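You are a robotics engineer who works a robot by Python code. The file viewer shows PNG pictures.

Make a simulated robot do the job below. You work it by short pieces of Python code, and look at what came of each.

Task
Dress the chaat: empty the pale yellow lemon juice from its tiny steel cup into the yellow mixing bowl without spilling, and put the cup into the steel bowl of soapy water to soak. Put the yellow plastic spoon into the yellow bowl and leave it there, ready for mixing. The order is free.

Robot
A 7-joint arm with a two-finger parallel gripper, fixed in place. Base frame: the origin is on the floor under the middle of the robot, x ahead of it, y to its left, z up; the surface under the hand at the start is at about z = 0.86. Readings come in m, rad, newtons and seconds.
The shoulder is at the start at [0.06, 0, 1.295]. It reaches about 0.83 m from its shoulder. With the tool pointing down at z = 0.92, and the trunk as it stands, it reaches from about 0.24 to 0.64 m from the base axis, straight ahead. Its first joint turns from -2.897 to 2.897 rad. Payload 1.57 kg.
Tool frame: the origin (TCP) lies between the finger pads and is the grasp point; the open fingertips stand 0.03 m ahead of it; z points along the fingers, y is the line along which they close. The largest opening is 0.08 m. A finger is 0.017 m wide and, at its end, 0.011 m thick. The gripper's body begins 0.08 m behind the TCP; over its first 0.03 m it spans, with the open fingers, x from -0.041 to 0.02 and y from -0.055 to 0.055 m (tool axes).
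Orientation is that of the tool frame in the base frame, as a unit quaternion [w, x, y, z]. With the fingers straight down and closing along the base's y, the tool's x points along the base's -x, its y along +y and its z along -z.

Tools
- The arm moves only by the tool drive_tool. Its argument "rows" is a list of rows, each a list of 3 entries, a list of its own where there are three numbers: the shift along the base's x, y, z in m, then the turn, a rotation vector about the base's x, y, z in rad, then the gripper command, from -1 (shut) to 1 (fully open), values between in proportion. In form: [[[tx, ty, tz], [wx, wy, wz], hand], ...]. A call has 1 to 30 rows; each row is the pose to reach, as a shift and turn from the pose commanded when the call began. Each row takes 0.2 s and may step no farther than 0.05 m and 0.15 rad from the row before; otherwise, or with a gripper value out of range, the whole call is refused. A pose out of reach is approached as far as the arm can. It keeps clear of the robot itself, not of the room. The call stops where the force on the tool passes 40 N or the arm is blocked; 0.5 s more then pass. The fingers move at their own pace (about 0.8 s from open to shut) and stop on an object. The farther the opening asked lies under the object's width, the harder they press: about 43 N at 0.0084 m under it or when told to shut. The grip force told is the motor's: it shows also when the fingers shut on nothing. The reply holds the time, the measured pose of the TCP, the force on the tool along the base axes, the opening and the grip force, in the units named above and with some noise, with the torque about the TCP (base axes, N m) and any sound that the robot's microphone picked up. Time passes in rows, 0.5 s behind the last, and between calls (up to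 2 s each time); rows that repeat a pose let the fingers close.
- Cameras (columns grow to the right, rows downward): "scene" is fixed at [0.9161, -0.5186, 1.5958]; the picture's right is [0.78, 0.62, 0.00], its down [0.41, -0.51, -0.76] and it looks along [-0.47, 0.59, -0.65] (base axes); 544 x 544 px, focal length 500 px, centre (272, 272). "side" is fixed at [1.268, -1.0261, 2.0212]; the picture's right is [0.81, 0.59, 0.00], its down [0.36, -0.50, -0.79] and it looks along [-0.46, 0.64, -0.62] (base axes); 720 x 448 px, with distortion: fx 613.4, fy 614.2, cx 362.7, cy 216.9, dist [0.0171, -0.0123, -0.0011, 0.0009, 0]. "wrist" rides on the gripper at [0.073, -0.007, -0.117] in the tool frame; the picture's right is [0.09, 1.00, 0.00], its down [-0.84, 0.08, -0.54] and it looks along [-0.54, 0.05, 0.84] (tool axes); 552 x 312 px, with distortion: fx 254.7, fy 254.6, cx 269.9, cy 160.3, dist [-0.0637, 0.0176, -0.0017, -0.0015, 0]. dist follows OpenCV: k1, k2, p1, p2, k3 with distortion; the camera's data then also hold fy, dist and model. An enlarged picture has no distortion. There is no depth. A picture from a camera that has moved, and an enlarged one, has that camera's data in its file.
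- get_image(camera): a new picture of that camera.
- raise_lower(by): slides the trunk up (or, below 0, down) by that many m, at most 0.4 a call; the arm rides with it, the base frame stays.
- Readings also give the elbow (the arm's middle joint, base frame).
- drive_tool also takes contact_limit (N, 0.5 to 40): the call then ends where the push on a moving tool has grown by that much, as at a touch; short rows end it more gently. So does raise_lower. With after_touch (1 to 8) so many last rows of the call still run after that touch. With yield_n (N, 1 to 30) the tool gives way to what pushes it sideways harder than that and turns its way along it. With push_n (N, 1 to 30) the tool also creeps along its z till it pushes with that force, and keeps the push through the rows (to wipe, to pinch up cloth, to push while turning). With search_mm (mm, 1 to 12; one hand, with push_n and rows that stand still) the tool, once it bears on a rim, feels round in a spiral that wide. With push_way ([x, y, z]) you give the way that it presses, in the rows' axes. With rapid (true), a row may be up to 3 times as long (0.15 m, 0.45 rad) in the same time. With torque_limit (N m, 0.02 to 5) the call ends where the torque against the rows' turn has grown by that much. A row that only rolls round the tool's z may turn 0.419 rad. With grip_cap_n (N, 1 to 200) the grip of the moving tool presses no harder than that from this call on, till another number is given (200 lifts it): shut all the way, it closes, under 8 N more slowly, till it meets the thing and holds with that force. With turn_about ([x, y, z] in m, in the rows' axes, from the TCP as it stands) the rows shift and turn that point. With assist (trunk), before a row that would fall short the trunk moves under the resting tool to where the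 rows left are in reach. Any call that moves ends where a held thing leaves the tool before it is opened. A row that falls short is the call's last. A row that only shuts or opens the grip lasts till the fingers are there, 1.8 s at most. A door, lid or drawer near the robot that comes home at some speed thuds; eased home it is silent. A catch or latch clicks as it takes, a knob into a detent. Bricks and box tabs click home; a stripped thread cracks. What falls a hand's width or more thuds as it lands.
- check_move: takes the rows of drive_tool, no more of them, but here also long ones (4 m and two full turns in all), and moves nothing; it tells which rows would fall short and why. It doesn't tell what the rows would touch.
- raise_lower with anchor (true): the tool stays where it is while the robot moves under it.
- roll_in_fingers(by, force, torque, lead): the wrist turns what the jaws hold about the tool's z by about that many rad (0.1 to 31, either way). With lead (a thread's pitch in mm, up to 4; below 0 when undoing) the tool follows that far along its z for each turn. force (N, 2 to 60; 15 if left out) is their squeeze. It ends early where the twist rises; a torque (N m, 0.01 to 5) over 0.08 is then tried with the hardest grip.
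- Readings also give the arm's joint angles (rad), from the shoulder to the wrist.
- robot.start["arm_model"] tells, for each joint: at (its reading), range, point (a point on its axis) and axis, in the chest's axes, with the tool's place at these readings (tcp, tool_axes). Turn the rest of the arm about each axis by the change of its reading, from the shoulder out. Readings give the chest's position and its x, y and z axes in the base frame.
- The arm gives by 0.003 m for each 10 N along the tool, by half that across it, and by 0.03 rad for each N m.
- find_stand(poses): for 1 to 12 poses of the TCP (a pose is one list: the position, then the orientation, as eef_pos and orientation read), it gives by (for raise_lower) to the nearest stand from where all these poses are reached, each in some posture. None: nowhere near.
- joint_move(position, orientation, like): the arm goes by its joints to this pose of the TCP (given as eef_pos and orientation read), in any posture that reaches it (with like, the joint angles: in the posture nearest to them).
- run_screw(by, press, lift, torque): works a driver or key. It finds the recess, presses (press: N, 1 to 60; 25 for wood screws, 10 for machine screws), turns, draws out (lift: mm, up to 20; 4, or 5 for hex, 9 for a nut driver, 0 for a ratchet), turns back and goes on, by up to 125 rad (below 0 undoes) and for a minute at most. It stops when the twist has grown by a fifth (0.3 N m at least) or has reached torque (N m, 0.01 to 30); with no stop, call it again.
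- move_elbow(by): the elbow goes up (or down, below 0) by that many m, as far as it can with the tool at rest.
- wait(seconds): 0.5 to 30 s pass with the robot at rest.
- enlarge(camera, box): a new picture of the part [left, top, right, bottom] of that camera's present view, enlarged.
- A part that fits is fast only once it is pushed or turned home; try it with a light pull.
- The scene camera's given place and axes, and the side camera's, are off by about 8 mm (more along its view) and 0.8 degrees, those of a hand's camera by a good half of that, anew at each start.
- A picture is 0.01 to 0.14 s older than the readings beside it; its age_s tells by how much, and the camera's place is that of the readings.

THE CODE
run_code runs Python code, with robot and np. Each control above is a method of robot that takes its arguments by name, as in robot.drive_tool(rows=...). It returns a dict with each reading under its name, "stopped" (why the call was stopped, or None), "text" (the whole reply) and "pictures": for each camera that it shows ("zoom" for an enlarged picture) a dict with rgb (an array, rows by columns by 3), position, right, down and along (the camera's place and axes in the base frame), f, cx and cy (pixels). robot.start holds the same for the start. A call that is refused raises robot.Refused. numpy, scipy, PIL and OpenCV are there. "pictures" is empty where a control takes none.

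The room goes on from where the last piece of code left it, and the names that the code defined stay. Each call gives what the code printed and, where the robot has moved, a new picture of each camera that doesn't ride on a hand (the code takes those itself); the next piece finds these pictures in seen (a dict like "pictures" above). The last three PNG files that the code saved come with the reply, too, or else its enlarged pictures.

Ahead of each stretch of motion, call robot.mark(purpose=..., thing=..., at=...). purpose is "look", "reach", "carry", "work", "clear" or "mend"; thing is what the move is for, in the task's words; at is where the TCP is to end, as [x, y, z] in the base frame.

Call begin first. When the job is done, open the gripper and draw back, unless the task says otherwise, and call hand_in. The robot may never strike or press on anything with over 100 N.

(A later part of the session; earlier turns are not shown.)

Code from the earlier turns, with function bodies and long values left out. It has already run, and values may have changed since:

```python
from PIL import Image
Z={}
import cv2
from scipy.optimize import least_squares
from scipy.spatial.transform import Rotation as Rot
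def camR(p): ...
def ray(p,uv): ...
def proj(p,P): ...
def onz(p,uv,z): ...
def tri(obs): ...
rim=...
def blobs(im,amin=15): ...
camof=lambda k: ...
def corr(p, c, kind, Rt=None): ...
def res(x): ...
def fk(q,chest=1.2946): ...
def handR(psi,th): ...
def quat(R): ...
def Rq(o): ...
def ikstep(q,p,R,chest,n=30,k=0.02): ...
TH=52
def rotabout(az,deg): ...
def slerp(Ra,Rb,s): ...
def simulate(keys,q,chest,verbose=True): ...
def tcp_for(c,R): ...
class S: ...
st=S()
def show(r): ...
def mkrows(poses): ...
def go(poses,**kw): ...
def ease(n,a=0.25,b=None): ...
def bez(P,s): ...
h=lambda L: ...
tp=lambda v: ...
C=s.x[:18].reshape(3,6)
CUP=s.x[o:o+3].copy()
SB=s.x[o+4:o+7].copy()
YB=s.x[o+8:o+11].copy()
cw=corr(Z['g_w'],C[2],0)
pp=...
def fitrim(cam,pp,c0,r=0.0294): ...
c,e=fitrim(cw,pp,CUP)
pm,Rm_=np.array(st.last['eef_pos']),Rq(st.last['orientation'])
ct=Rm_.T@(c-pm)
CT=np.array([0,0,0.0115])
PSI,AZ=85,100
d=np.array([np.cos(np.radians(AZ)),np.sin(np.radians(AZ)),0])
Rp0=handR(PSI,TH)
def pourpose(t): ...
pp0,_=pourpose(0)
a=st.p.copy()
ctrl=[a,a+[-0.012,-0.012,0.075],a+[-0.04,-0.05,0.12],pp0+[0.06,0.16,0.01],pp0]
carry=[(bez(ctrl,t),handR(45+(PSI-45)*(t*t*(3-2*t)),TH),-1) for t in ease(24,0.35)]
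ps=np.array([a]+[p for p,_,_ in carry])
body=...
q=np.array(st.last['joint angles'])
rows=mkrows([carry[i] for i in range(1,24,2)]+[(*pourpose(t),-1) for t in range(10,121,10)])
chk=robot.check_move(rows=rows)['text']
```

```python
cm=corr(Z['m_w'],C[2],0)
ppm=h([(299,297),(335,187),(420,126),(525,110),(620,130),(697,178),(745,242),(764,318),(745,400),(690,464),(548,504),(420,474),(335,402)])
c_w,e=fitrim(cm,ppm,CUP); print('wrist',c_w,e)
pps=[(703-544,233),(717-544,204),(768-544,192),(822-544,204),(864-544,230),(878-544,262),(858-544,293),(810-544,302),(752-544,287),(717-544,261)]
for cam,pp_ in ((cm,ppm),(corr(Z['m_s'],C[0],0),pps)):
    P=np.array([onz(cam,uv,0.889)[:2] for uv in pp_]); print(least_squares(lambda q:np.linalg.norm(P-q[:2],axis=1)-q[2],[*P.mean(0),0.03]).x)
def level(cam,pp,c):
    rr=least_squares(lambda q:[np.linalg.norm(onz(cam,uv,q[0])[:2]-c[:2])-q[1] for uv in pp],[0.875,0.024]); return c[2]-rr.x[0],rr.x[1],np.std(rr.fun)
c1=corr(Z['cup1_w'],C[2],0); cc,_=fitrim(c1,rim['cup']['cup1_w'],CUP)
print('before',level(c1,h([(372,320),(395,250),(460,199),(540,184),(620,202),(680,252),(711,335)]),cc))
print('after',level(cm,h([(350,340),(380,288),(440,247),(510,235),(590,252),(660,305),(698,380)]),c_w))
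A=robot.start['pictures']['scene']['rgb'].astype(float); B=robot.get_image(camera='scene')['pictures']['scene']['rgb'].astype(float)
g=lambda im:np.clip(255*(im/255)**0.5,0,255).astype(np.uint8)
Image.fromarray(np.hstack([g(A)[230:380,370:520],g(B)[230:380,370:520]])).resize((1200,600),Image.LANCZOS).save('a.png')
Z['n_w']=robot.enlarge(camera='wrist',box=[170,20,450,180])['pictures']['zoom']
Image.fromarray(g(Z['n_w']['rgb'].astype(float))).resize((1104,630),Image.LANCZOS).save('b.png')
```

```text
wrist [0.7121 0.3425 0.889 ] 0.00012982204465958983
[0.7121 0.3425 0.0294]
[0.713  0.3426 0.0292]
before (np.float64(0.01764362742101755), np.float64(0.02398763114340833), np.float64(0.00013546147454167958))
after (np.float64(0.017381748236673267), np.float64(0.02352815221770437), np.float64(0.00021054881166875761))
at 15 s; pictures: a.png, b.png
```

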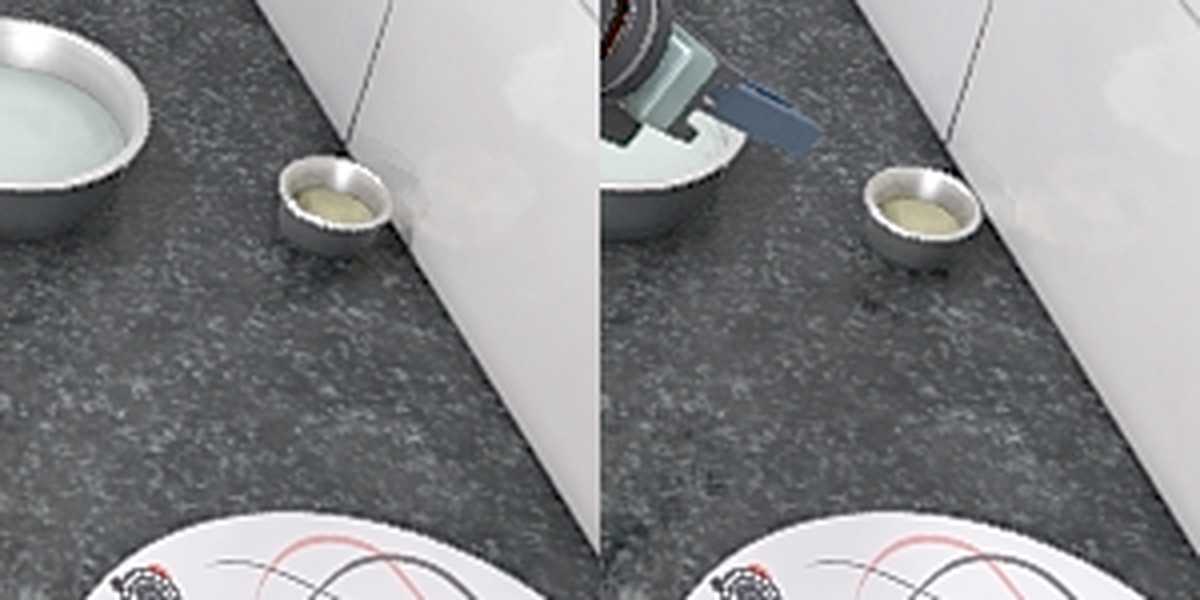

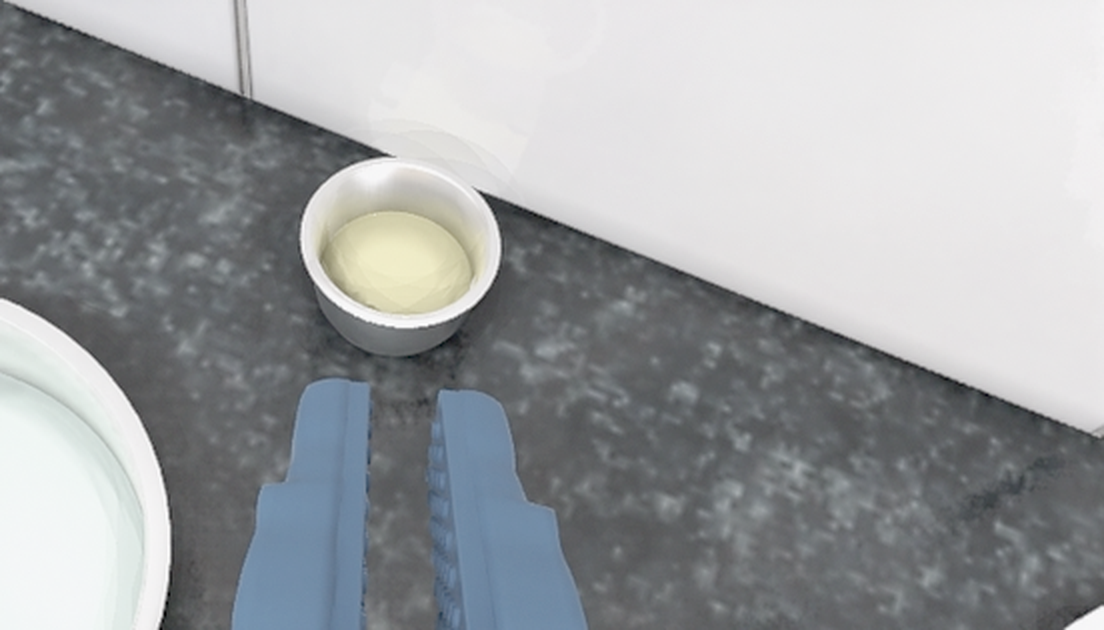

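```python
CUP=np.array([0.7122,0.3425,0.889]); TH=50; PS0=48; Rg=handR(PS0,TH)
pg=CUP-0.005*Rg[:,2]+[-0.0008,-0.0006,0.0003]
a=st.p.copy(); Ra=st.R.copy()
ctrl=[a,pg+[-0.05,-0.056,0.085],pg+[-0.028,-0.031,0.045],pg]
ts=ease(13,0.25,0.5)
poses=[(bez(ctrl,t),slerp(Ra,Rg,min(1,t/0.7)),0.9 if i>0 else 0.2) for i,t in enumerate(ts)]
chk=robot.check_move(rows=mkrows(poses))['text']; print(chk)
def look(tag,box=[170,70,370,220]):
    Z[tag+'_w']=robot.enlarge(camera='wrist',box=box)['pictures']['zoom']; return Z[tag+'_w']
if chk=='every row is in reach':
    robot.mark(purpose='mend',thing='tiny steel cup of lemon juice',at=[float(v) for v in pg])
    go(poses,grip_cap_n=200)
    Image.fromarray(look('r0')['rgb']).resize((1104,630),Image.LANCZOS).save('a.png')
    Z['r0_s']=robot.enlarge(camera='scene',box=[385,220,485,320])['pictures']['zoom']
    Image.fromarray(Z['r0_s']['rgb']).resize((816,816),Image.LANCZOS).save('b.png')
```

```text
rows 13 max step 0.0199 max turn 0.05
every row is in reach
rows 13 max step 0.0199 max turn 0.05
stopped None t 17.4 pos [0.7086, 0.3394, 0.8925] q [-0.173, 0.829, 0.368, 0.384] F [-0.2, 0.1, 0.6] T [-0.01, -0.03, -0.02] w 0.076 0.1
  joints [0.005, 1.459, -1.667, 0.761, -1.464, 0.557, -0.145] elbow [0.3547, 0.0315, 1.0804] chest [-0.0006, 0.001, 1.118]
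  err mm [-0.2371  0.3464 -0.0139] deg [ 0.0242  0.3028 -0.0139]
at 17 s; pictures: scene, side, a.png, b.png
```

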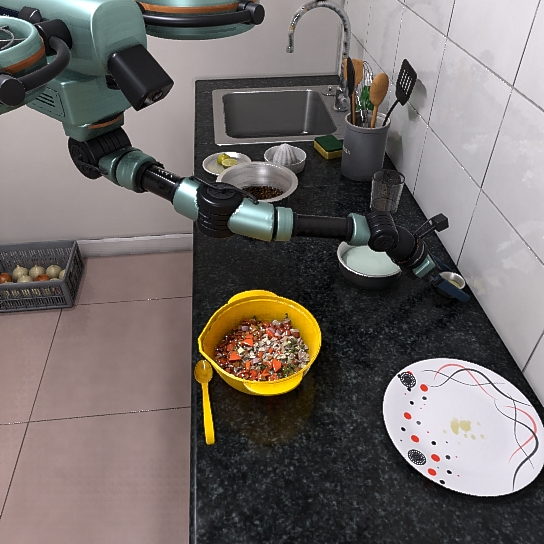

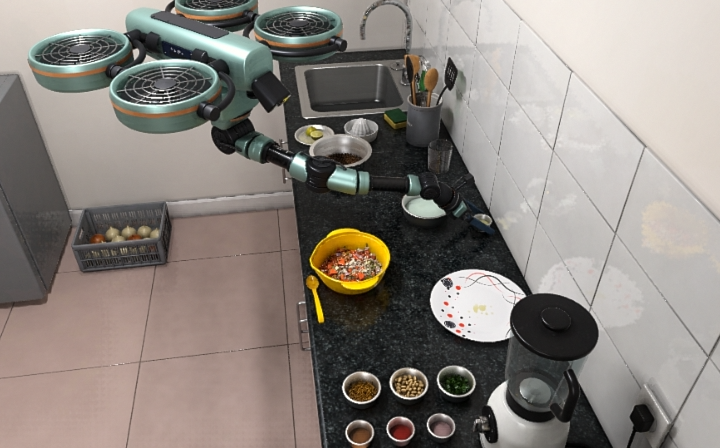

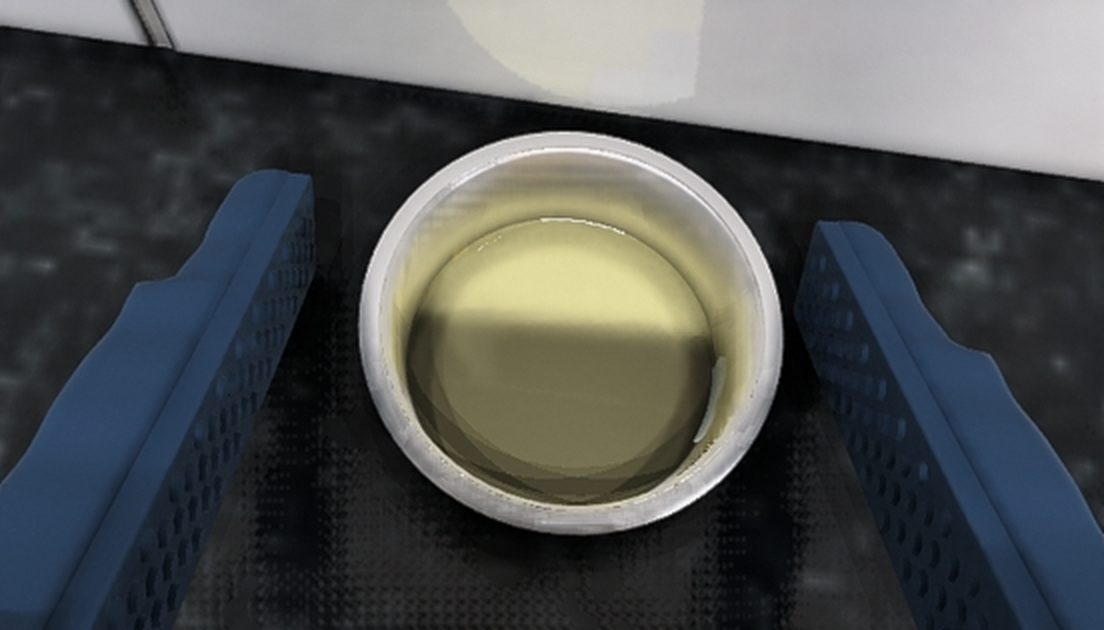

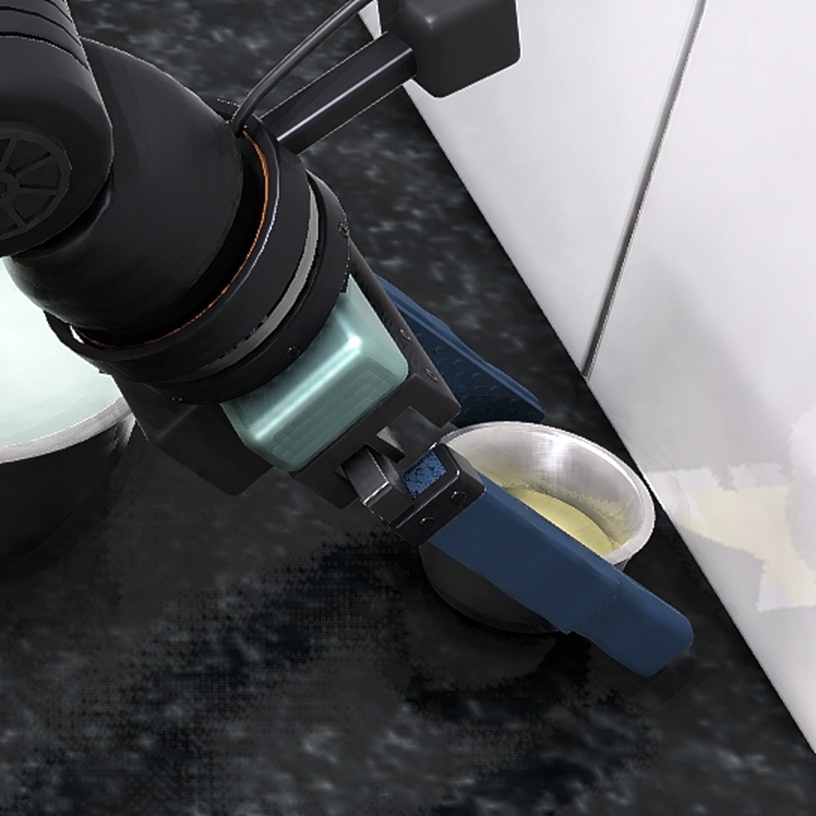

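```python
pp=h([(359,325),(386,228),(450,165),(570,131),(680,159),(752,230),(783,340),(760,437),(690,506),(585,535),(470,505),(390,427)])
c,e=fitrim(corr(Z['r0_w'],C[2],0),pp,CUP); pm,Rm_=np.array(st.last['eef_pos']),Rq(st.last['orientation'])
ct=Rm_.T@(c-pm); print(c,e,'tool frame',ct)
def tile(tags,name='a.png',cols=2):
    ims=[]
    for t in tags:
        im=Z[t+'_w']['rgb'].copy(); im=np.ascontiguousarray(im)
        for u,v in pp: cv2.circle(im,(int(round(u)),int(round(v))),1,(255,0,0),-1)
        cv2.putText(im,t,(5,20),0,0.7,(255,0,0),2); ims.append(im)
    while len(ims)%cols: ims.append(ims[0]*0)
    Image.fromarray(np.vstack([np.hstack(ims[i:i+cols]) for i in range(0,len(ims),cols)])).save(name)
if abs(ct[0])<0.003 and abs(ct[1])<0.0025:
    G=0.41
    r=go([(st.p+Rg[:,1]*ct[1]*0.8,st.R,G)]*2)
    look('r1'); r=robot.wait(seconds=2); show(r); look('r2')
    tile(['r0','r1','r2'])
```

```text
[0.7128 0.3428 0.8883] 0.00019771416728409466 tool frame [0.0003 0.0009 0.0068]
rows 2 max step 0.0007 max turn 0
stopped None t 18.1 pos [0.7093, 0.3382, 0.892] q [-0.173, 0.829, 0.368, 0.385] F [-0.4, 0.8, 0.9] T [-0.01, 0.02, 0.0] w 0.0575 4.7
  joints [0.005, 1.457, -1.663, 0.757, -1.461, 0.559, -0.15] elbow [0.3547, 0.0315, 1.0804] chest [-0.0006, 0.001, 1.118]
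  err mm [-0.0571 -0.3854 -0.5139] deg [ 0.0664  0.2079 -0.0336]
stopped None t 20.2 pos [0.7093, 0.3381, 0.892] q [-0.173, 0.829, 0.368, 0.385] F [0.2, 0.2, 0.8] T [-0.01, -0.04, 0.01] w 0.0575 5.1
  joints [0.005, 1.457, -1.663, 0.757, -1.461, 0.559, -0.15] elbow [0.3567, 0.0279, 1.0808] chest [-0.0006, 0.001, 1.118]
  err mm [-0.0571 -0.4854 -0.5139] deg [ 0.0664  0.2079 -0.0336]
at 20 s; pictures: scene, side, a.png
```

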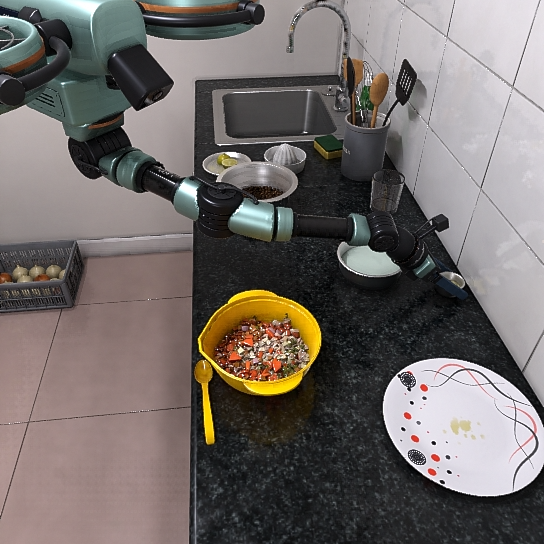

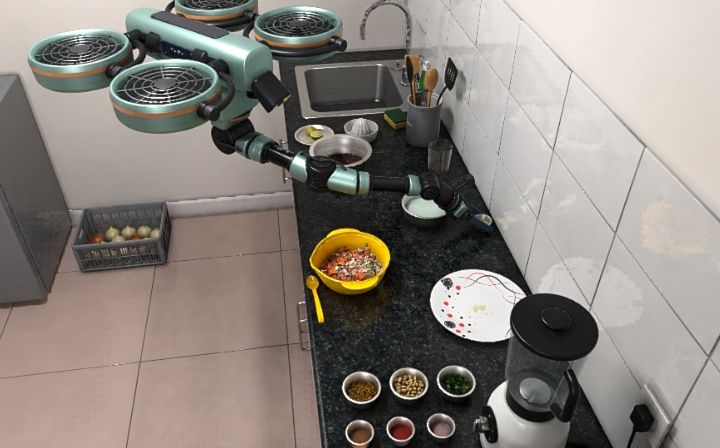

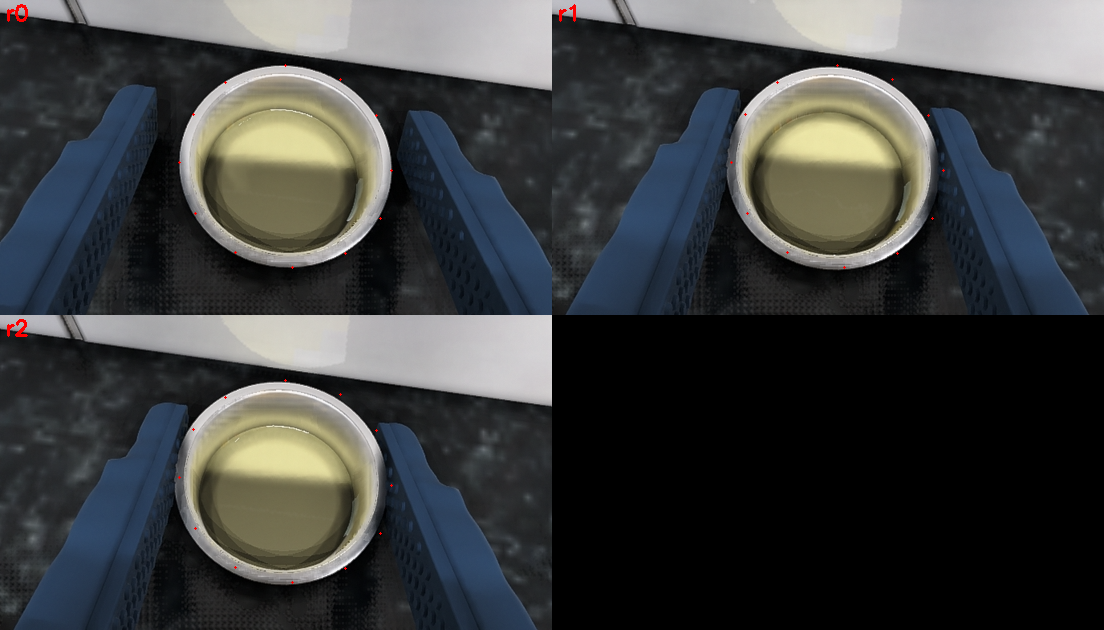

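```python
G=0.378
r=go([(st.p,st.R,G)])
look('r3')
if r['gripper_force']>7:
    a=st.p.copy()
    r=go([(a+np.array([-0.001,-0.001,0.006])*t,st.R,G) for t in (0.2,0.6,1.0)])
    look('r4'); r=robot.wait(seconds=2.5); show(r); look('r5')
    tile(['r2','r3','r4','r5'])
    Z['r5_s']=robot.enlarge(camera='scene',box=[385,220,485,320])['pictures']['zoom']
    Image.fromarray(Z['r5_s']['rgb']).resize((816,816),Image.LANCZOS).save('b.png')
```

```text
rows 1 max step 0 max turn 0
stopped None t 20.7 pos [0.7093, 0.3381, 0.892] q [-0.173, 0.829, 0.368, 0.385] F [-0.6, -0.2, -0.7] T [0.02, 0.02, -0.02] w 0.0572 12.0
  joints [0.005, 1.457, -1.663, 0.757, -1.463, 0.559, -0.15] elbow [0.3567, 0.0279, 1.0808] chest [-0.0006, 0.001, 1.118]
  err mm [-0.0571 -0.4854 -0.5139] deg [ 0.0664  0.2079 -0.0336]
rows 3 max step 0.0025 max turn 0
stopped None t 21.6 pos [0.7075, 0.3375, 0.8992] q [-0.173, 0.828, 0.368, 0.386] F [1.1, -0.1, -1.2] T [-0.01, -0.02, 0.04] w 0.0573 11.5
  joints [0.021, 1.475, -1.674, 0.791, -1.473, 0.562, -0.117] elbow [0.3577, 0.0238, 1.0871] chest [-0.0006, 0.001, 1.118]
  err mm [-0.8571 -0.0854  0.6861] deg [ 0.1284  0.0688 -0.0111]
stopped None t 24.1 pos [0.7074, 0.3376, 0.8988] q [-0.173, 0.829, 0.368, 0.385] F [-0.4, -0.3, -0.7] T [0.0, -0.01, -0.03] w 0.0573 11.8
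  joints [0.021, 1.475, -1.672, 0.791, -1.473, 0.562, -0.119] elbow [0.3577, 0.0238, 1.0871] chest [-0.0006, 0.001, 1.118]
  err mm [-0.9571  0.0146  0.2861] deg [ 0.0664  0.2079 -0.0336]
at 24 s; pictures: scene, side, a.png, b.png
```

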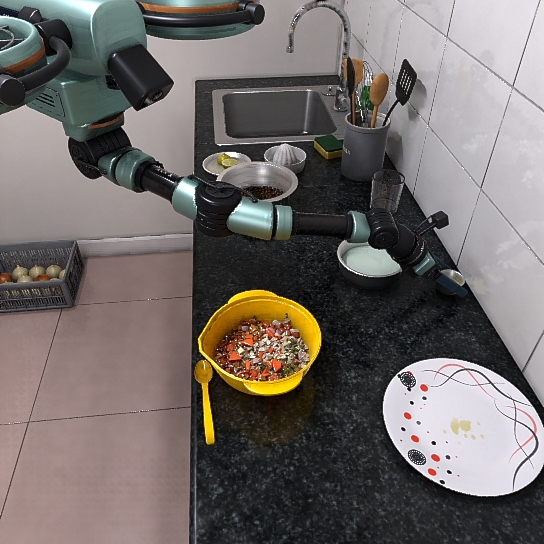

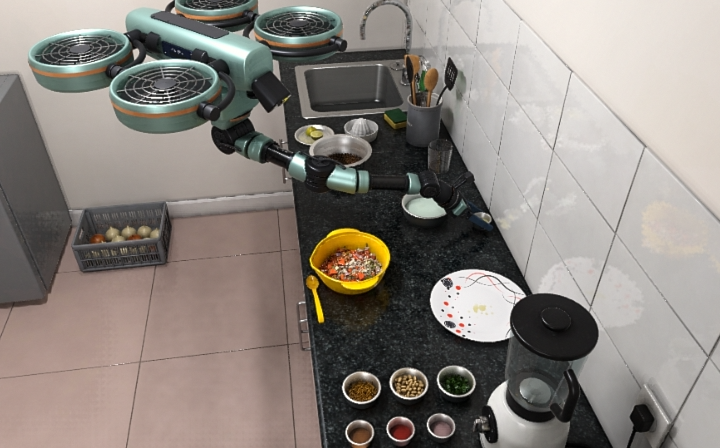

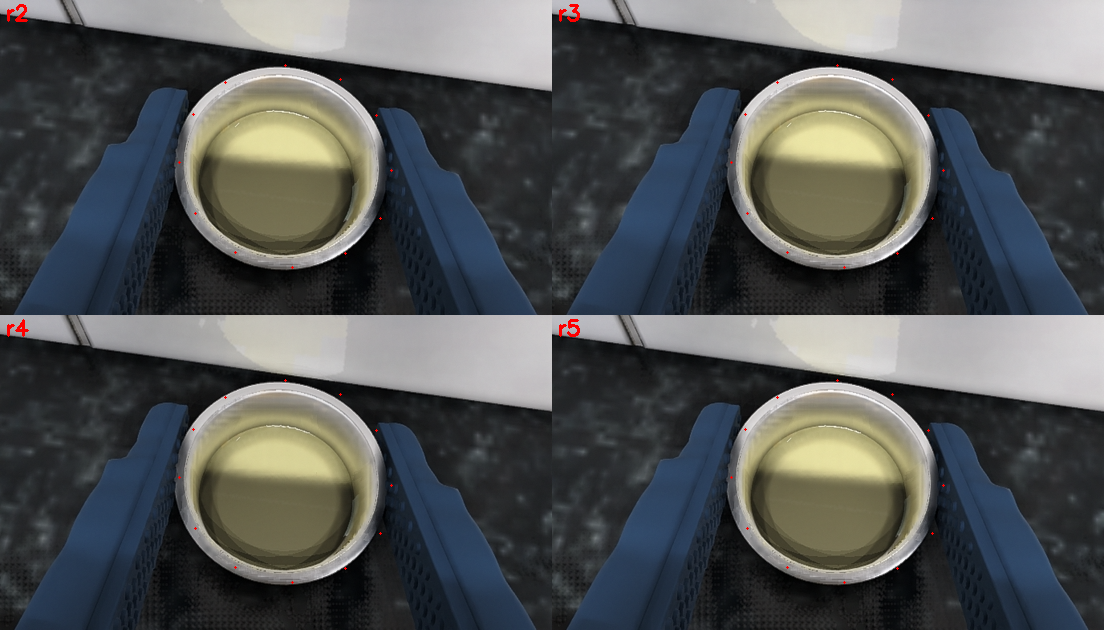

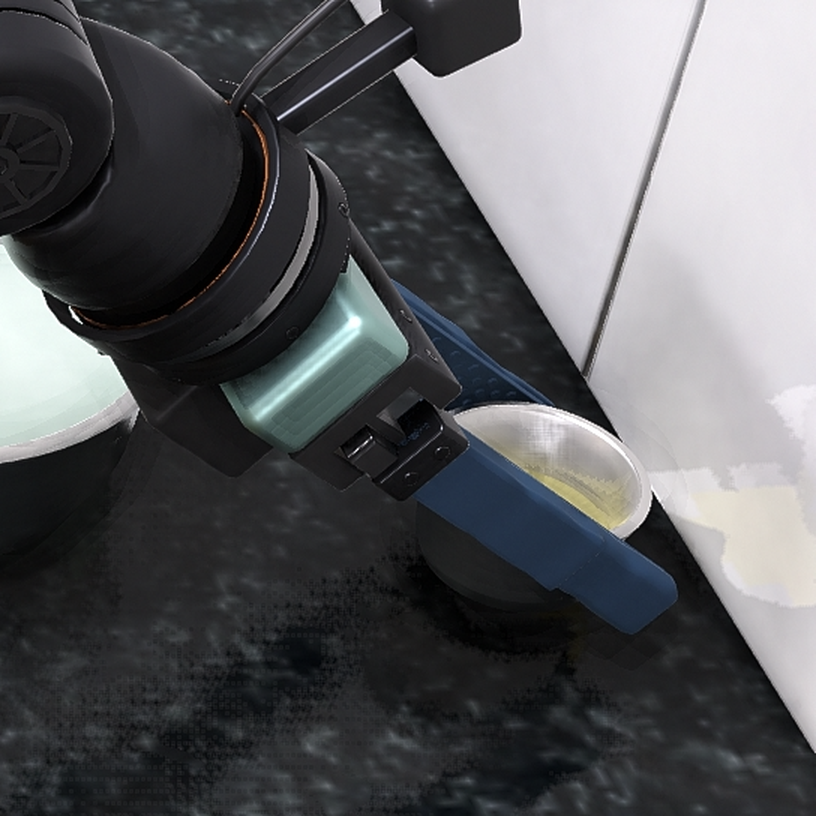

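```python
def shift(t0,t1):
    out=[]
    for (x0,x1,y0,y1) in ((230,330,62,100),(230,330,235,275),(180,215,130,200),(345,380,135,205)):
        A=cv2.cvtColor(Z[t0+'_w']['rgb'],cv2.COLOR_RGB2GRAY).astype(np.float32); B=cv2.cvtColor(Z[t1+'_w']['rgb'],cv2.COLOR_RGB2GRAY).astype(np.float32)
        m=cv2.matchTemplate(B[y0-15:y1+15,x0-15:x1+15],A[y0:y1,x0:x1],cv2.TM_CCOEFF_NORMED); _,v,_,l=cv2.minMaxLoc(m); out.append((l[0]-15,l[1]-15,round(v,2)))
    return out
print(shift('r3','r5'),shift('r4','r5'))
CT=np.array([0,0,0.0065])
a=st.p.copy(); mid=np.array([0.678,0.235,0.918])
ctrl=[a,a+[-0.004,-0.012,0.017],mid+[0.012,0.04,-0.002],mid]
poses=[(bez(ctrl,t),handR(PS0+12*t,TH),G) for t in ease(12,0.45)]
hb=np.array([[x,y,z] for x in(-0.041,) for y in(-0.025,0,0.025) for z in(-0.11,-0.095,-0.08)]+[[-0.02,y,z] for y in(-0.055,0.055) for z in(-0.11,-0.08)])
for p,R,_ in poses[::2]:
    B=p+hb@R.T; dd=np.hypot(np.maximum(np.linalg.norm(B[:,:2]-SB[:2],axis=1)-0.0753,0),np.maximum(B[:,2]-SB[2],0)); print(p,dd.min().round(3))
robot.mark(purpose='carry',thing='tiny steel cup of lemon juice',at=[float(v) for v in pp0])
go(poses); look('r6'); print(shift('r5','r6')); tile(['r5','r6'])
```

```text
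[(0, 0, 0.97), (0, 0, 1.0), (0, 0, 1.0), (0, 0, 1.0)] [(0, 0, 1.0), (0, 0, 1.0), (0, 0, 1.0), (0, 0, 1.0)]
[0.7083 0.3374 0.8987] 0.011
[0.7069 0.3329 0.9031] 0.014
[0.7009 0.313  0.911 ] 0.023
[0.6909 0.2786 0.9157] 0.036
[0.6816 0.2471 0.9174] 0.047
[0.6782 0.2355 0.918 ] 0.052
rows 12 max step 0.019 max turn 0.032
stopped None t 26.7 pos [0.6763, 0.2359, 0.917] q [-0.211, 0.787, 0.452, 0.364] F [-0.8, 0.1, -0.6] T [0.0, -0.01, 0.01] w 0.0573 12.2
  joints [0.396, 1.44, -1.55, 1.11, -1.316, 0.728, -0.504] elbow [0.3468, -0.0882, 1.0769] chest [-0.0006, 0.001, 1.118]
  err mm [-1.7  0.9 -1. ] deg [-0.1343  0.2802 -0.1781]
[(0, 0, 0.95), (0, 0, 0.98), (0, 0, 0.94), (0, 0, 0.89)]
at 27 s; pictures: scene, side, a.png
```

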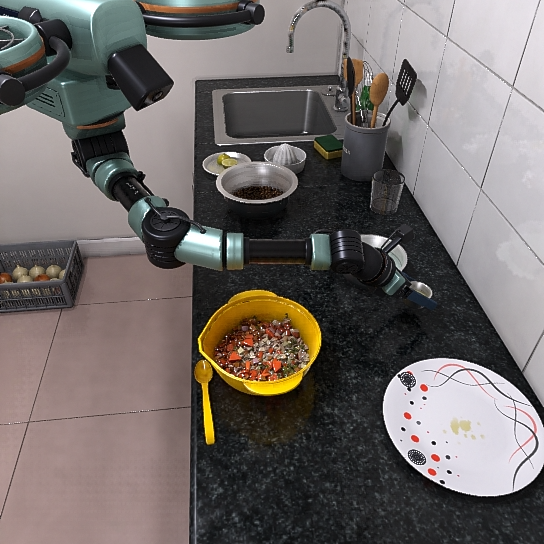

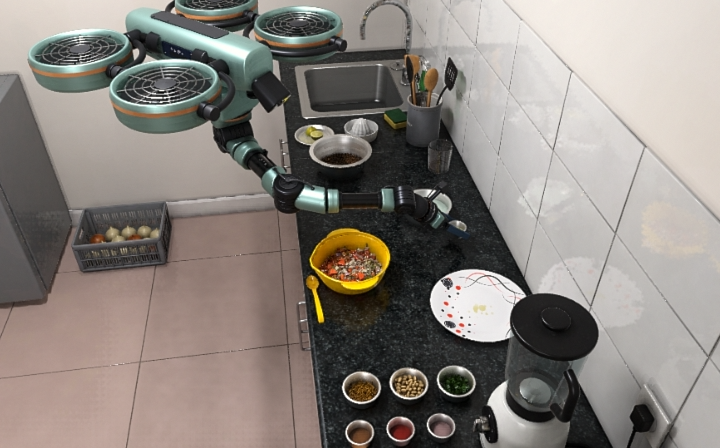

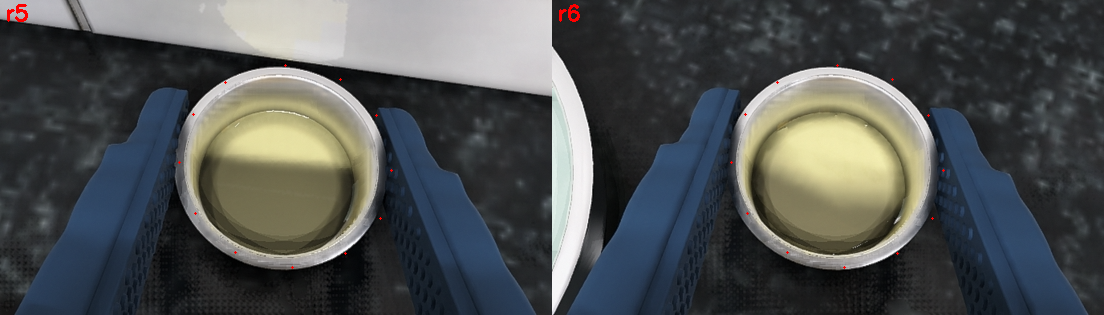

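```python
Rp0=handR(PSI,TH); pp0,_=pourpose(0)
a=st.p.copy()
ctrl=[a,a+[-0.012,-0.04,0.055],np.array([0.62,0.11,1.0]),pp0+[0.03,0.09,0.0],pp0]
carry=[(bez(ctrl,t),handR(60+(PSI-60)*t,TH),G) for t in ease(24,0.35)]
cupb=np.array([CT+Rg.T@np.array([0.025*np.cos(u),0.025*np.sin(u),-0.03]) for u in np.linspace(0,6.28,12)])
for p,R,_ in carry[::2]:
    B=p+np.r_[hb,body,cupb]@R.T; dd=np.hypot(np.maximum(np.linalg.norm(B[:,:2]-YB[:2],axis=1)-0.125,0),np.maximum(B[:,2]-YB[2],0)); print(p,dd.min().round(3))
for t in (0,30,60,90,105,115):
    p,R=pourpose(t); B=p+body@R.T; i=B[:,2].argmin(); print(t,p,'lowest',B[i],np.linalg.norm(B[i,:2]-YB[:2]))
chk=robot.check_move(rows=mkrows([carry[i] for i in range(1,24,2)]+[(*pourpose(t),G) for t in range(10,121,10)]))['text']; print(chk)
if chk=='every row is in reach':
    robot.mark(purpose='carry',thing='tiny steel cup of lemon juice',at=[float(v) for v in pp0])
    go(carry); look('r7'); print(shift('r6','r7'))
    W2=robot.get_image(camera='wrist')['pictures']['wrist']
    Image.fromarray(W2['rgb']).resize((1104,624),Image.LANCZOS).save('c.png')
```

```text
[0.678  0.2349 0.9182] 0.096
[0.677  0.2319 0.9221] 0.094
[0.673  0.2208 0.9342] 0.087
[0.6632 0.1972 0.9524] 0.076
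[0.6471 0.1614 0.9699] 0.064
[0.6274 0.118  0.9826] 0.059
[0.6058 0.0692 0.9908] 0.019
[0.5837 0.0171 0.9953] 0.023
[ 0.5628 -0.0351  0.997 ] 0.025
[ 0.5474 -0.0763  0.9972] 0.025
[ 0.5396 -0.0988  0.9972] 0.025
[ 0.5373 -0.1054  0.9972] 0.025
0 [ 0.5373 -0.1057  0.9972] lowest [ 0.4989 -0.0848  0.9714] 0.03995212445486367
30 [ 0.5355 -0.0956  1.0005] lowest [ 0.5    -0.091   0.9645] 0.043255591211155166
60 [ 0.5324 -0.0784  1.0019] lowest [ 0.5003 -0.0761  0.9627] 0.03413372772687686
90 [ 0.5288 -0.0577  1.0008] lowest [ 0.5002 -0.0757  0.963 ] 0.0340046539643214
105 [ 0.5271 -0.048   0.9986] lowest [ 0.5001 -0.0752  0.9653] 0.03387704980853505
115 [ 0.5262 -0.0428  0.9959] lowest [0.4716 0.0768 0.9445] 0.14933914341521695
rows 24 max step 0.0573 max turn 0.175
every row is in reach
rows 24 max step 0.0287 max turn 0.028
stopped None t 32.9 pos [0.5372, -0.105, 0.9973] q [-0.286, 0.67, 0.611, 0.309] F [0.1, 0.9, -1.4] T [0.03, -0.01, -0.02] w 0.0573 11.8
  joints [1.079, 1.443, -1.276, 1.131, -0.949, 1.634, -1.346] elbow [0.2266, -0.2493, 1.087] chest [-0.0006, 0.001, 1.118]
  err mm [-0.0508  0.7122  0.1219] deg [-0.1573  0.3386 -0.1234]
[(0, 0, 0.61), (0, 0, 0.7), (1, 1, 0.97), (0, 0, 0.84)]
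at 33 s; pictures: scene, side, c.png
```

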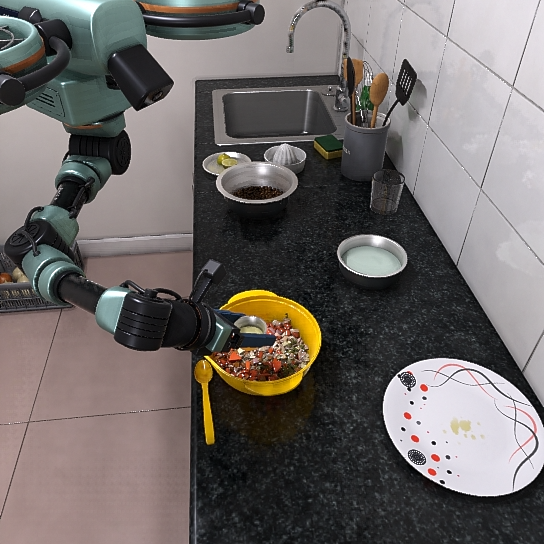

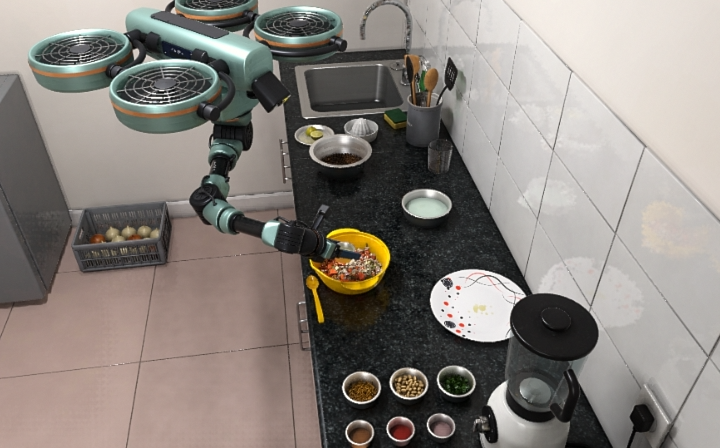

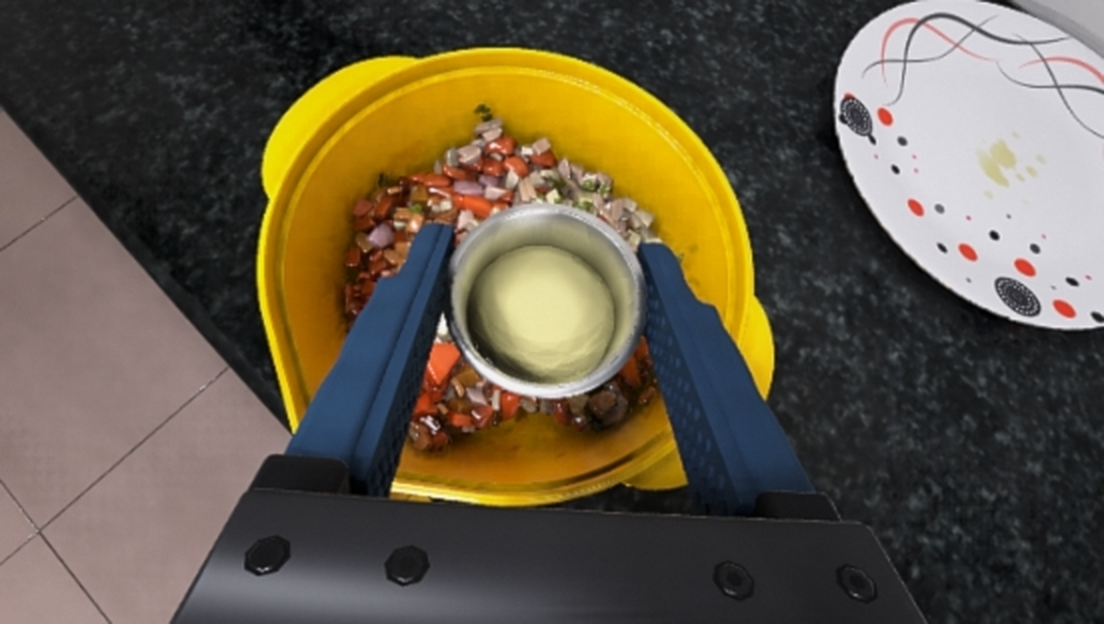

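```python
from scipy.interpolate import PchipInterpolator as PC
def pp2(t):
    p,R=pourpose(t); return p+np.array([0,0,0.008])*np.clip((t-85)/28,0,1),R
prof=PC([0,1,6,21,25,27],[0,2.5,33,92,110,113])
poses=[(*pp2(float(prof(i))),G) for i in range(1,28)]; poses+= [poses[-1]]*3
chk=robot.check_move(rows=mkrows(poses))['text']; print(chk)
if chk=='every row is in reach':
    robot.mark(purpose='work',thing='lemon juice into the yellow mixing bowl',at=[float(v) for v in poses[-1][0]])
    go(poses); look('r8'); print(shift('r7','r8'))
    W3=robot.get_image(camera='wrist')['pictures']['wrist']
    Image.fromarray(W3['rgb']).resize((1104,624),Image.LANCZOS).save('c.png')
    tile(['r7','r8'])
    Z['po_s']=robot.enlarge(camera='scene',box=[180,240,350,410])['pictures']['zoom']
    Image.fromarray(Z['po_s']['rgb']).resize((816,816),Image.LANCZOS).save('b.png')
```

```text
rows 30 max step 0.0035 max turn 0.123
every row is in reach
rows 30 max step 0.0035 max turn 0.123
stopped None t 39.2 pos [0.5267, -0.0434, 1.0042] q [0.48, 0.558, 0.636, -0.233] F [0.4, 0.1, -0.1] T [-0.01, 0.02, 0.0] w 0.0573 11.8
  joints [0.461, 1.99, -1.977, 1.831, -1.976, 1.963, -0.468] elbow [0.3206, -0.0986, 1.2258] chest [-0.0005, 0.001, 1.1178]
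  err mm [ 0.3658  0.4012 -0.2894] deg [ 0.081  -0.0337  0.1295]
[(-15, -10, 0.04), (-1, 15, 0.19), (1, 4, 0.72), (0, 4, 0.56)]
at 40 s; pictures: scene, side, c.png, a.png, b.png
```

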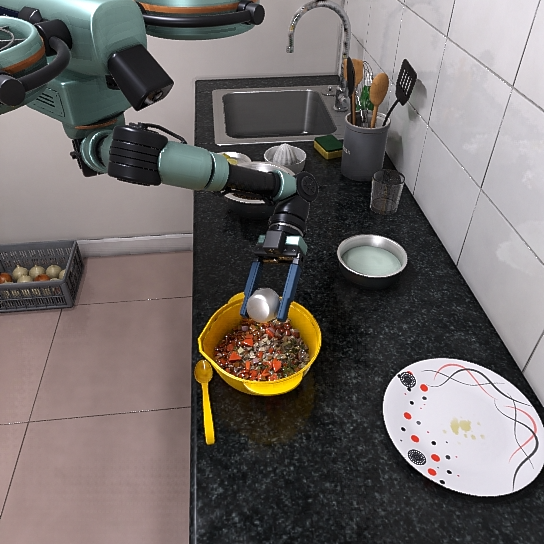

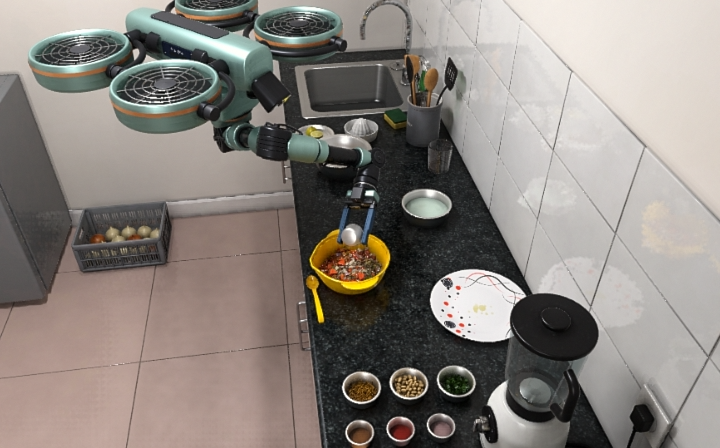

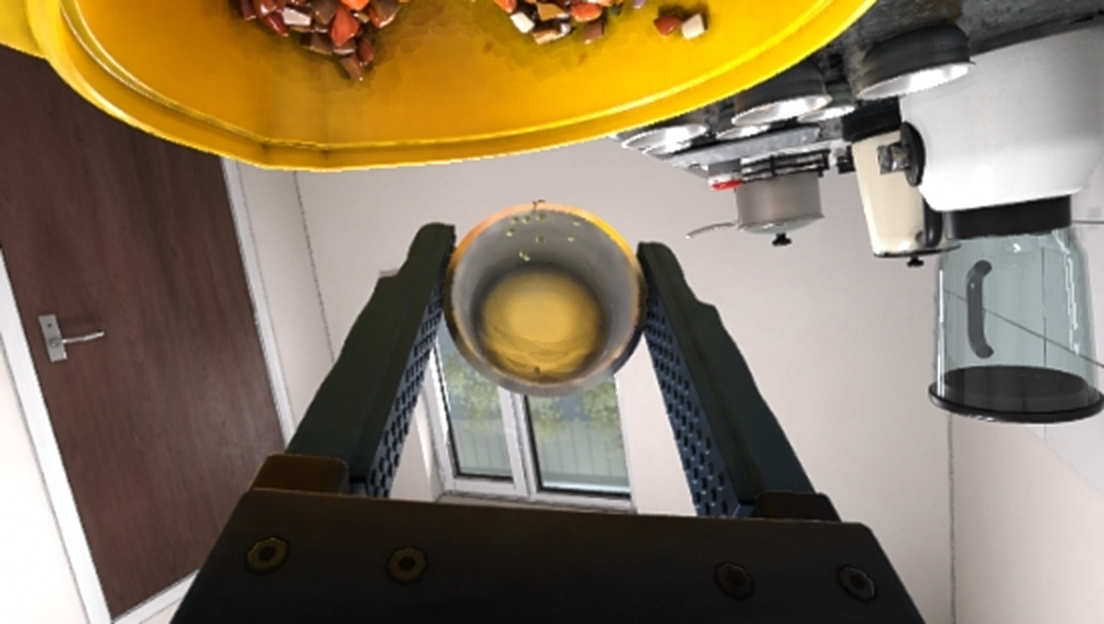

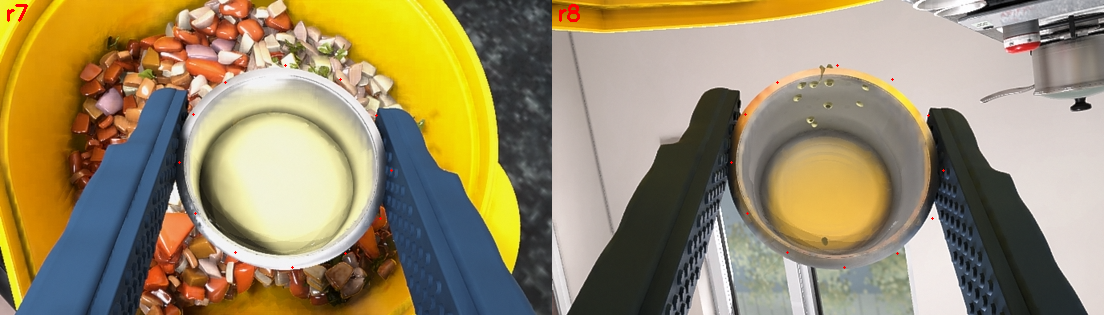

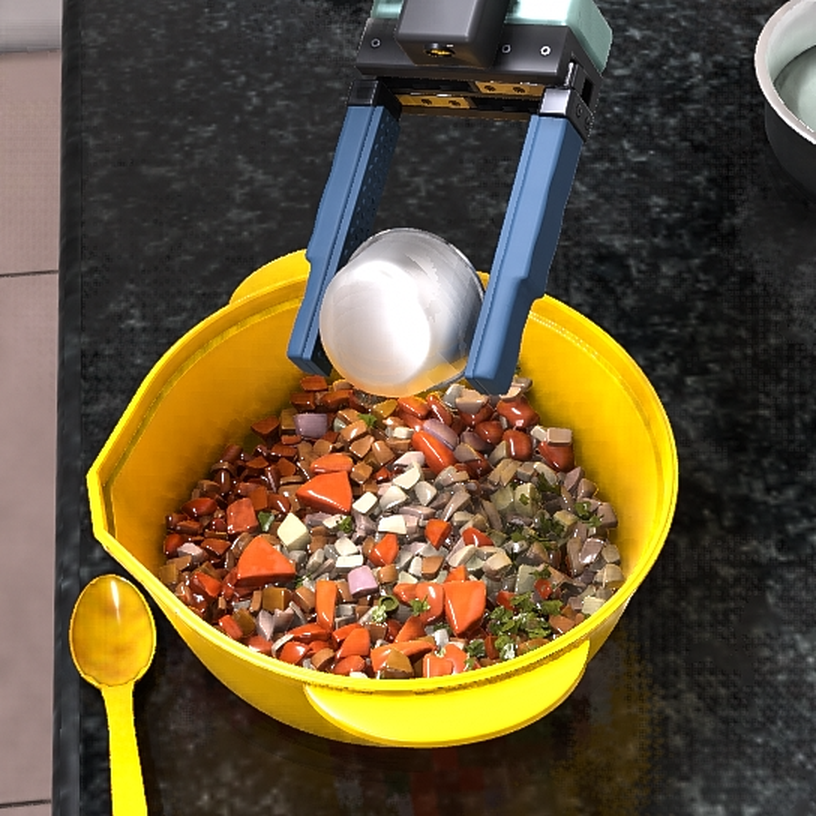

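```python
Z['e_w']=robot.enlarge(camera='wrist',box=[215,85,335,205])['pictures']['zoom']
Image.fromarray(Z['e_w']['rgb']).resize((1104,630),Image.LANCZOS).save('a.png')
cs=corr(Z['sb_s'],C[0],0)
print('water',level(cs,[(106,228),(130,199),(170,177),(230,168),(300,176),(370,203),(415,244),(430,278)],SB))
cd=corr(Z['sb_d'],C[1],0)
print('water',level(cd,[(203,214),(230,182),(280,160),(335,154),(410,165),(470,196),(500,237)],SB))
print(SB)
```

```text
water (np.float64(0.027358007150537822), np.float64(0.06671626622919875), np.float64(0.0004054313400314423))
water (np.float64(0.027458818847228783), np.float64(0.0670235456546118), np.float64(0.0003172597560210391))
[0.5501 0.2912 0.9098]
at 41 s; pictures: a.png
```

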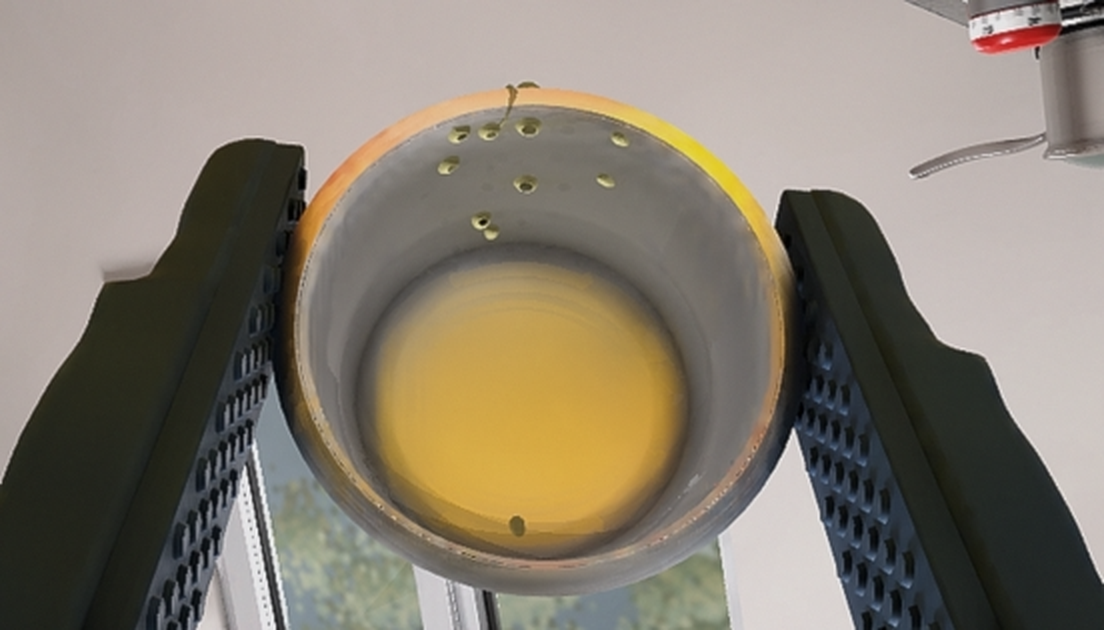

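```python
PS1=52; Rs1=handR(PS1,TH); f1=np.array([np.cos(np.radians(PS1)),np.sin(np.radians(PS1)),0])
c_end=np.array([SB[0],SB[1],0.8905])-0.006*f1
above=c_end+[0,0,0.05]-Rs1@CT
sm=lambda x:(lambda y:y*y*(3-2*y))(np.clip(x,0,1))
N=26; ts=ease(N,0.2,0.3); poses=[]
for t in ts:
    tilt=113*(1-np.clip(t/0.72,0,1)**1.0) if t<0.55 else 113*(1-0.55/0.72)*np.clip(1-(t-0.55)/0.34,0,1)**2
    p,R=pp2(tilt); u=np.clip((t-0.3)/0.7,0,1); u=u*u*(2-u) if u<1 else 1
    yaw=Rot.from_rotvec([0,0,np.radians(PS1-PSI)*u]).as_matrix()
    q_=p+(above-pp0)*np.array([u,u,0]); q_[2]=p[2]+(above[2]-pp0[2])*sm((u-0.62)/0.38)
    poses.append((q_,yaw@R,G))
for p,R,_ in poses[1::2]:
    B=p+np.r_[hb,body,cupb]@R.T
    d1=np.hypot(np.maximum(np.linalg.norm(B[:,:2]-YB[:2],axis=1)-0.125,0),np.maximum(B[:,2]-YB[2],0)).min()
    d2=np.hypot(np.linalg.norm(B[:,:2]-SB[:2],axis=1)-0.072,np.maximum(B[:,2]-SB[2],0)).min()
    print(p,round(np.degrees(np.arccos(np.clip((R@Rg.T)[2,2],-1,1)))),d1.round(3),d2.round(3))
chk=robot.check_move(rows=mkrows(poses))['text']; print(chk)
```

```text
[ 0.5265 -0.0447  1.0045] 111 0.035 0.131
[ 0.5274 -0.05    1.004 ] 101 0.031 0.154
[ 0.5293 -0.0607  1.0013] 86 0.025 0.19
[ 0.5313 -0.072   1.0018] 70 0.024 0.233
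[ 0.5333 -0.0732  1.0018] 53 0.019 0.27
[ 0.5355 -0.0463  1.0011] 37 0.018 0.257
[0.5377 0.0029 0.9998] 22 0.019 0.201
[0.5395 0.0684 0.9984] 9 0.026 0.136
[0.541  0.1419 0.9972] 2 0.062 0.072
[0.5422 0.2123 0.969 ] 0 0.068 0.025
[0.5429 0.2598 0.948 ] 0 0.089 0.02
[0.5433 0.2795 0.9447] 0 0.105 0.031
[0.5433 0.2825 0.9447] 0 0.107 0.033
rows 26 max step 0.0385 max turn 0.146
every row is in reach
at 41 s; pictures: scene, side
```

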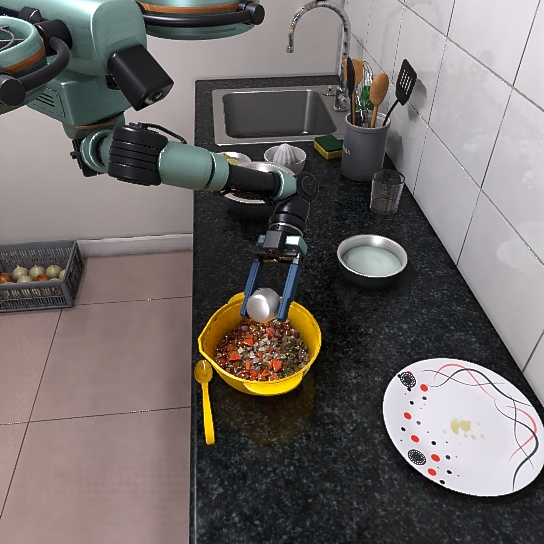

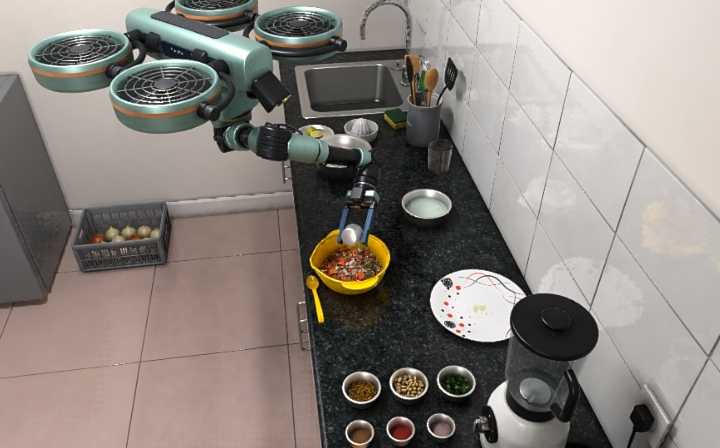

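```python
above=c_end+[0,0,0.055]-Rs1@CT; poses=[]
for t in ts:
    tilt=113*(1-np.clip(t/0.72,0,1)) if t<0.55 else 113*(1-0.55/0.72)*np.clip(1-(t-0.55)/0.34,0,1)**2
    p,R=pp2(tilt); u=np.clip((t-0.3)/0.7,0,1); u=u*u*(2-u)
    yaw=Rot.from_rotvec([0,0,np.radians(PS1-PSI)*u]).as_matrix()
    q_=p+(above-pp0)*np.array([u,u,0]); k=sm((u-0.66)/0.34); q_[2]=p[2]+(above[2]-pp0[2])*k+0.005*sm(t/0.3)*(1-k)
    poses.append((q_,yaw@R,G))
print(min(np.hypot(np.linalg.norm((p+np.r_[hb,body,cupb]@R.T)[:,:2]-SB[:2],axis=1)-0.072,np.maximum((p+np.r_[hb,body,cupb]@R.T)[:,2]-SB[2],0)).min() for p,R,_ in poses))
robot.mark(purpose='carry',thing='tiny steel cup into the steel bowl of soapy water',at=[float(v) for v in c_end-Rs1@CT])
go(poses); look('r9'); print(shift('r6','r9'))
W4=robot.get_image(camera='wrist')['pictures']['wrist']
im=W4['rgb'].copy()
circ=lambda c,r,n=40:np.array([[c[0]+r*np.cos(u),c[1]+r*np.sin(u),c[2]] for u in np.linspace(0,6.283,n)])
for u,v in proj(corr(W4,C[2],0),circ(SB,0.0753)): cv2.circle(im,(int(u),int(v)),1,(255,0,0),-1)
Image.fromarray(im).resize((1104,624),Image.LANCZOS).save('c.png'); tile(['r6','r9'])
Z['yb2_s']=robot.enlarge(camera='scene',box=[170,280,340,450])['pictures']['zoom']
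Image.fromarray(np.hstack([Z['yb_s']['rgb'],Z['yb2_s']['rgb']])).save('b.png')
```

```text
0.018660479613787702
rows 26 max step 0.038 max turn 0.146
stopped None t 45.9 pos [0.5425, 0.2827, 0.9493] q [-0.186, 0.815, 0.397, 0.379] F [-0.3, -0.5, -0.3] T [0.0, 0.02, 0.01] w 0.0573 11.9
  joints [0.564, 1.417, -1.524, 1.871, -2.093, 0.866, 0.518] elbow [0.3258, -0.1311, 1.0702] chest [-0.0001, 0.0003, 1.1161]
  err mm [-0.8028  0.1798 -0.3781] deg [0.0344 0.137  0.0032]
[(0, 0, 0.53), (0, 0, 0.72), (1, 3, 0.86), (-1, 6, 0.8)]
at 46 s; pictures: scene, side, c.png, a.png, b.png
```

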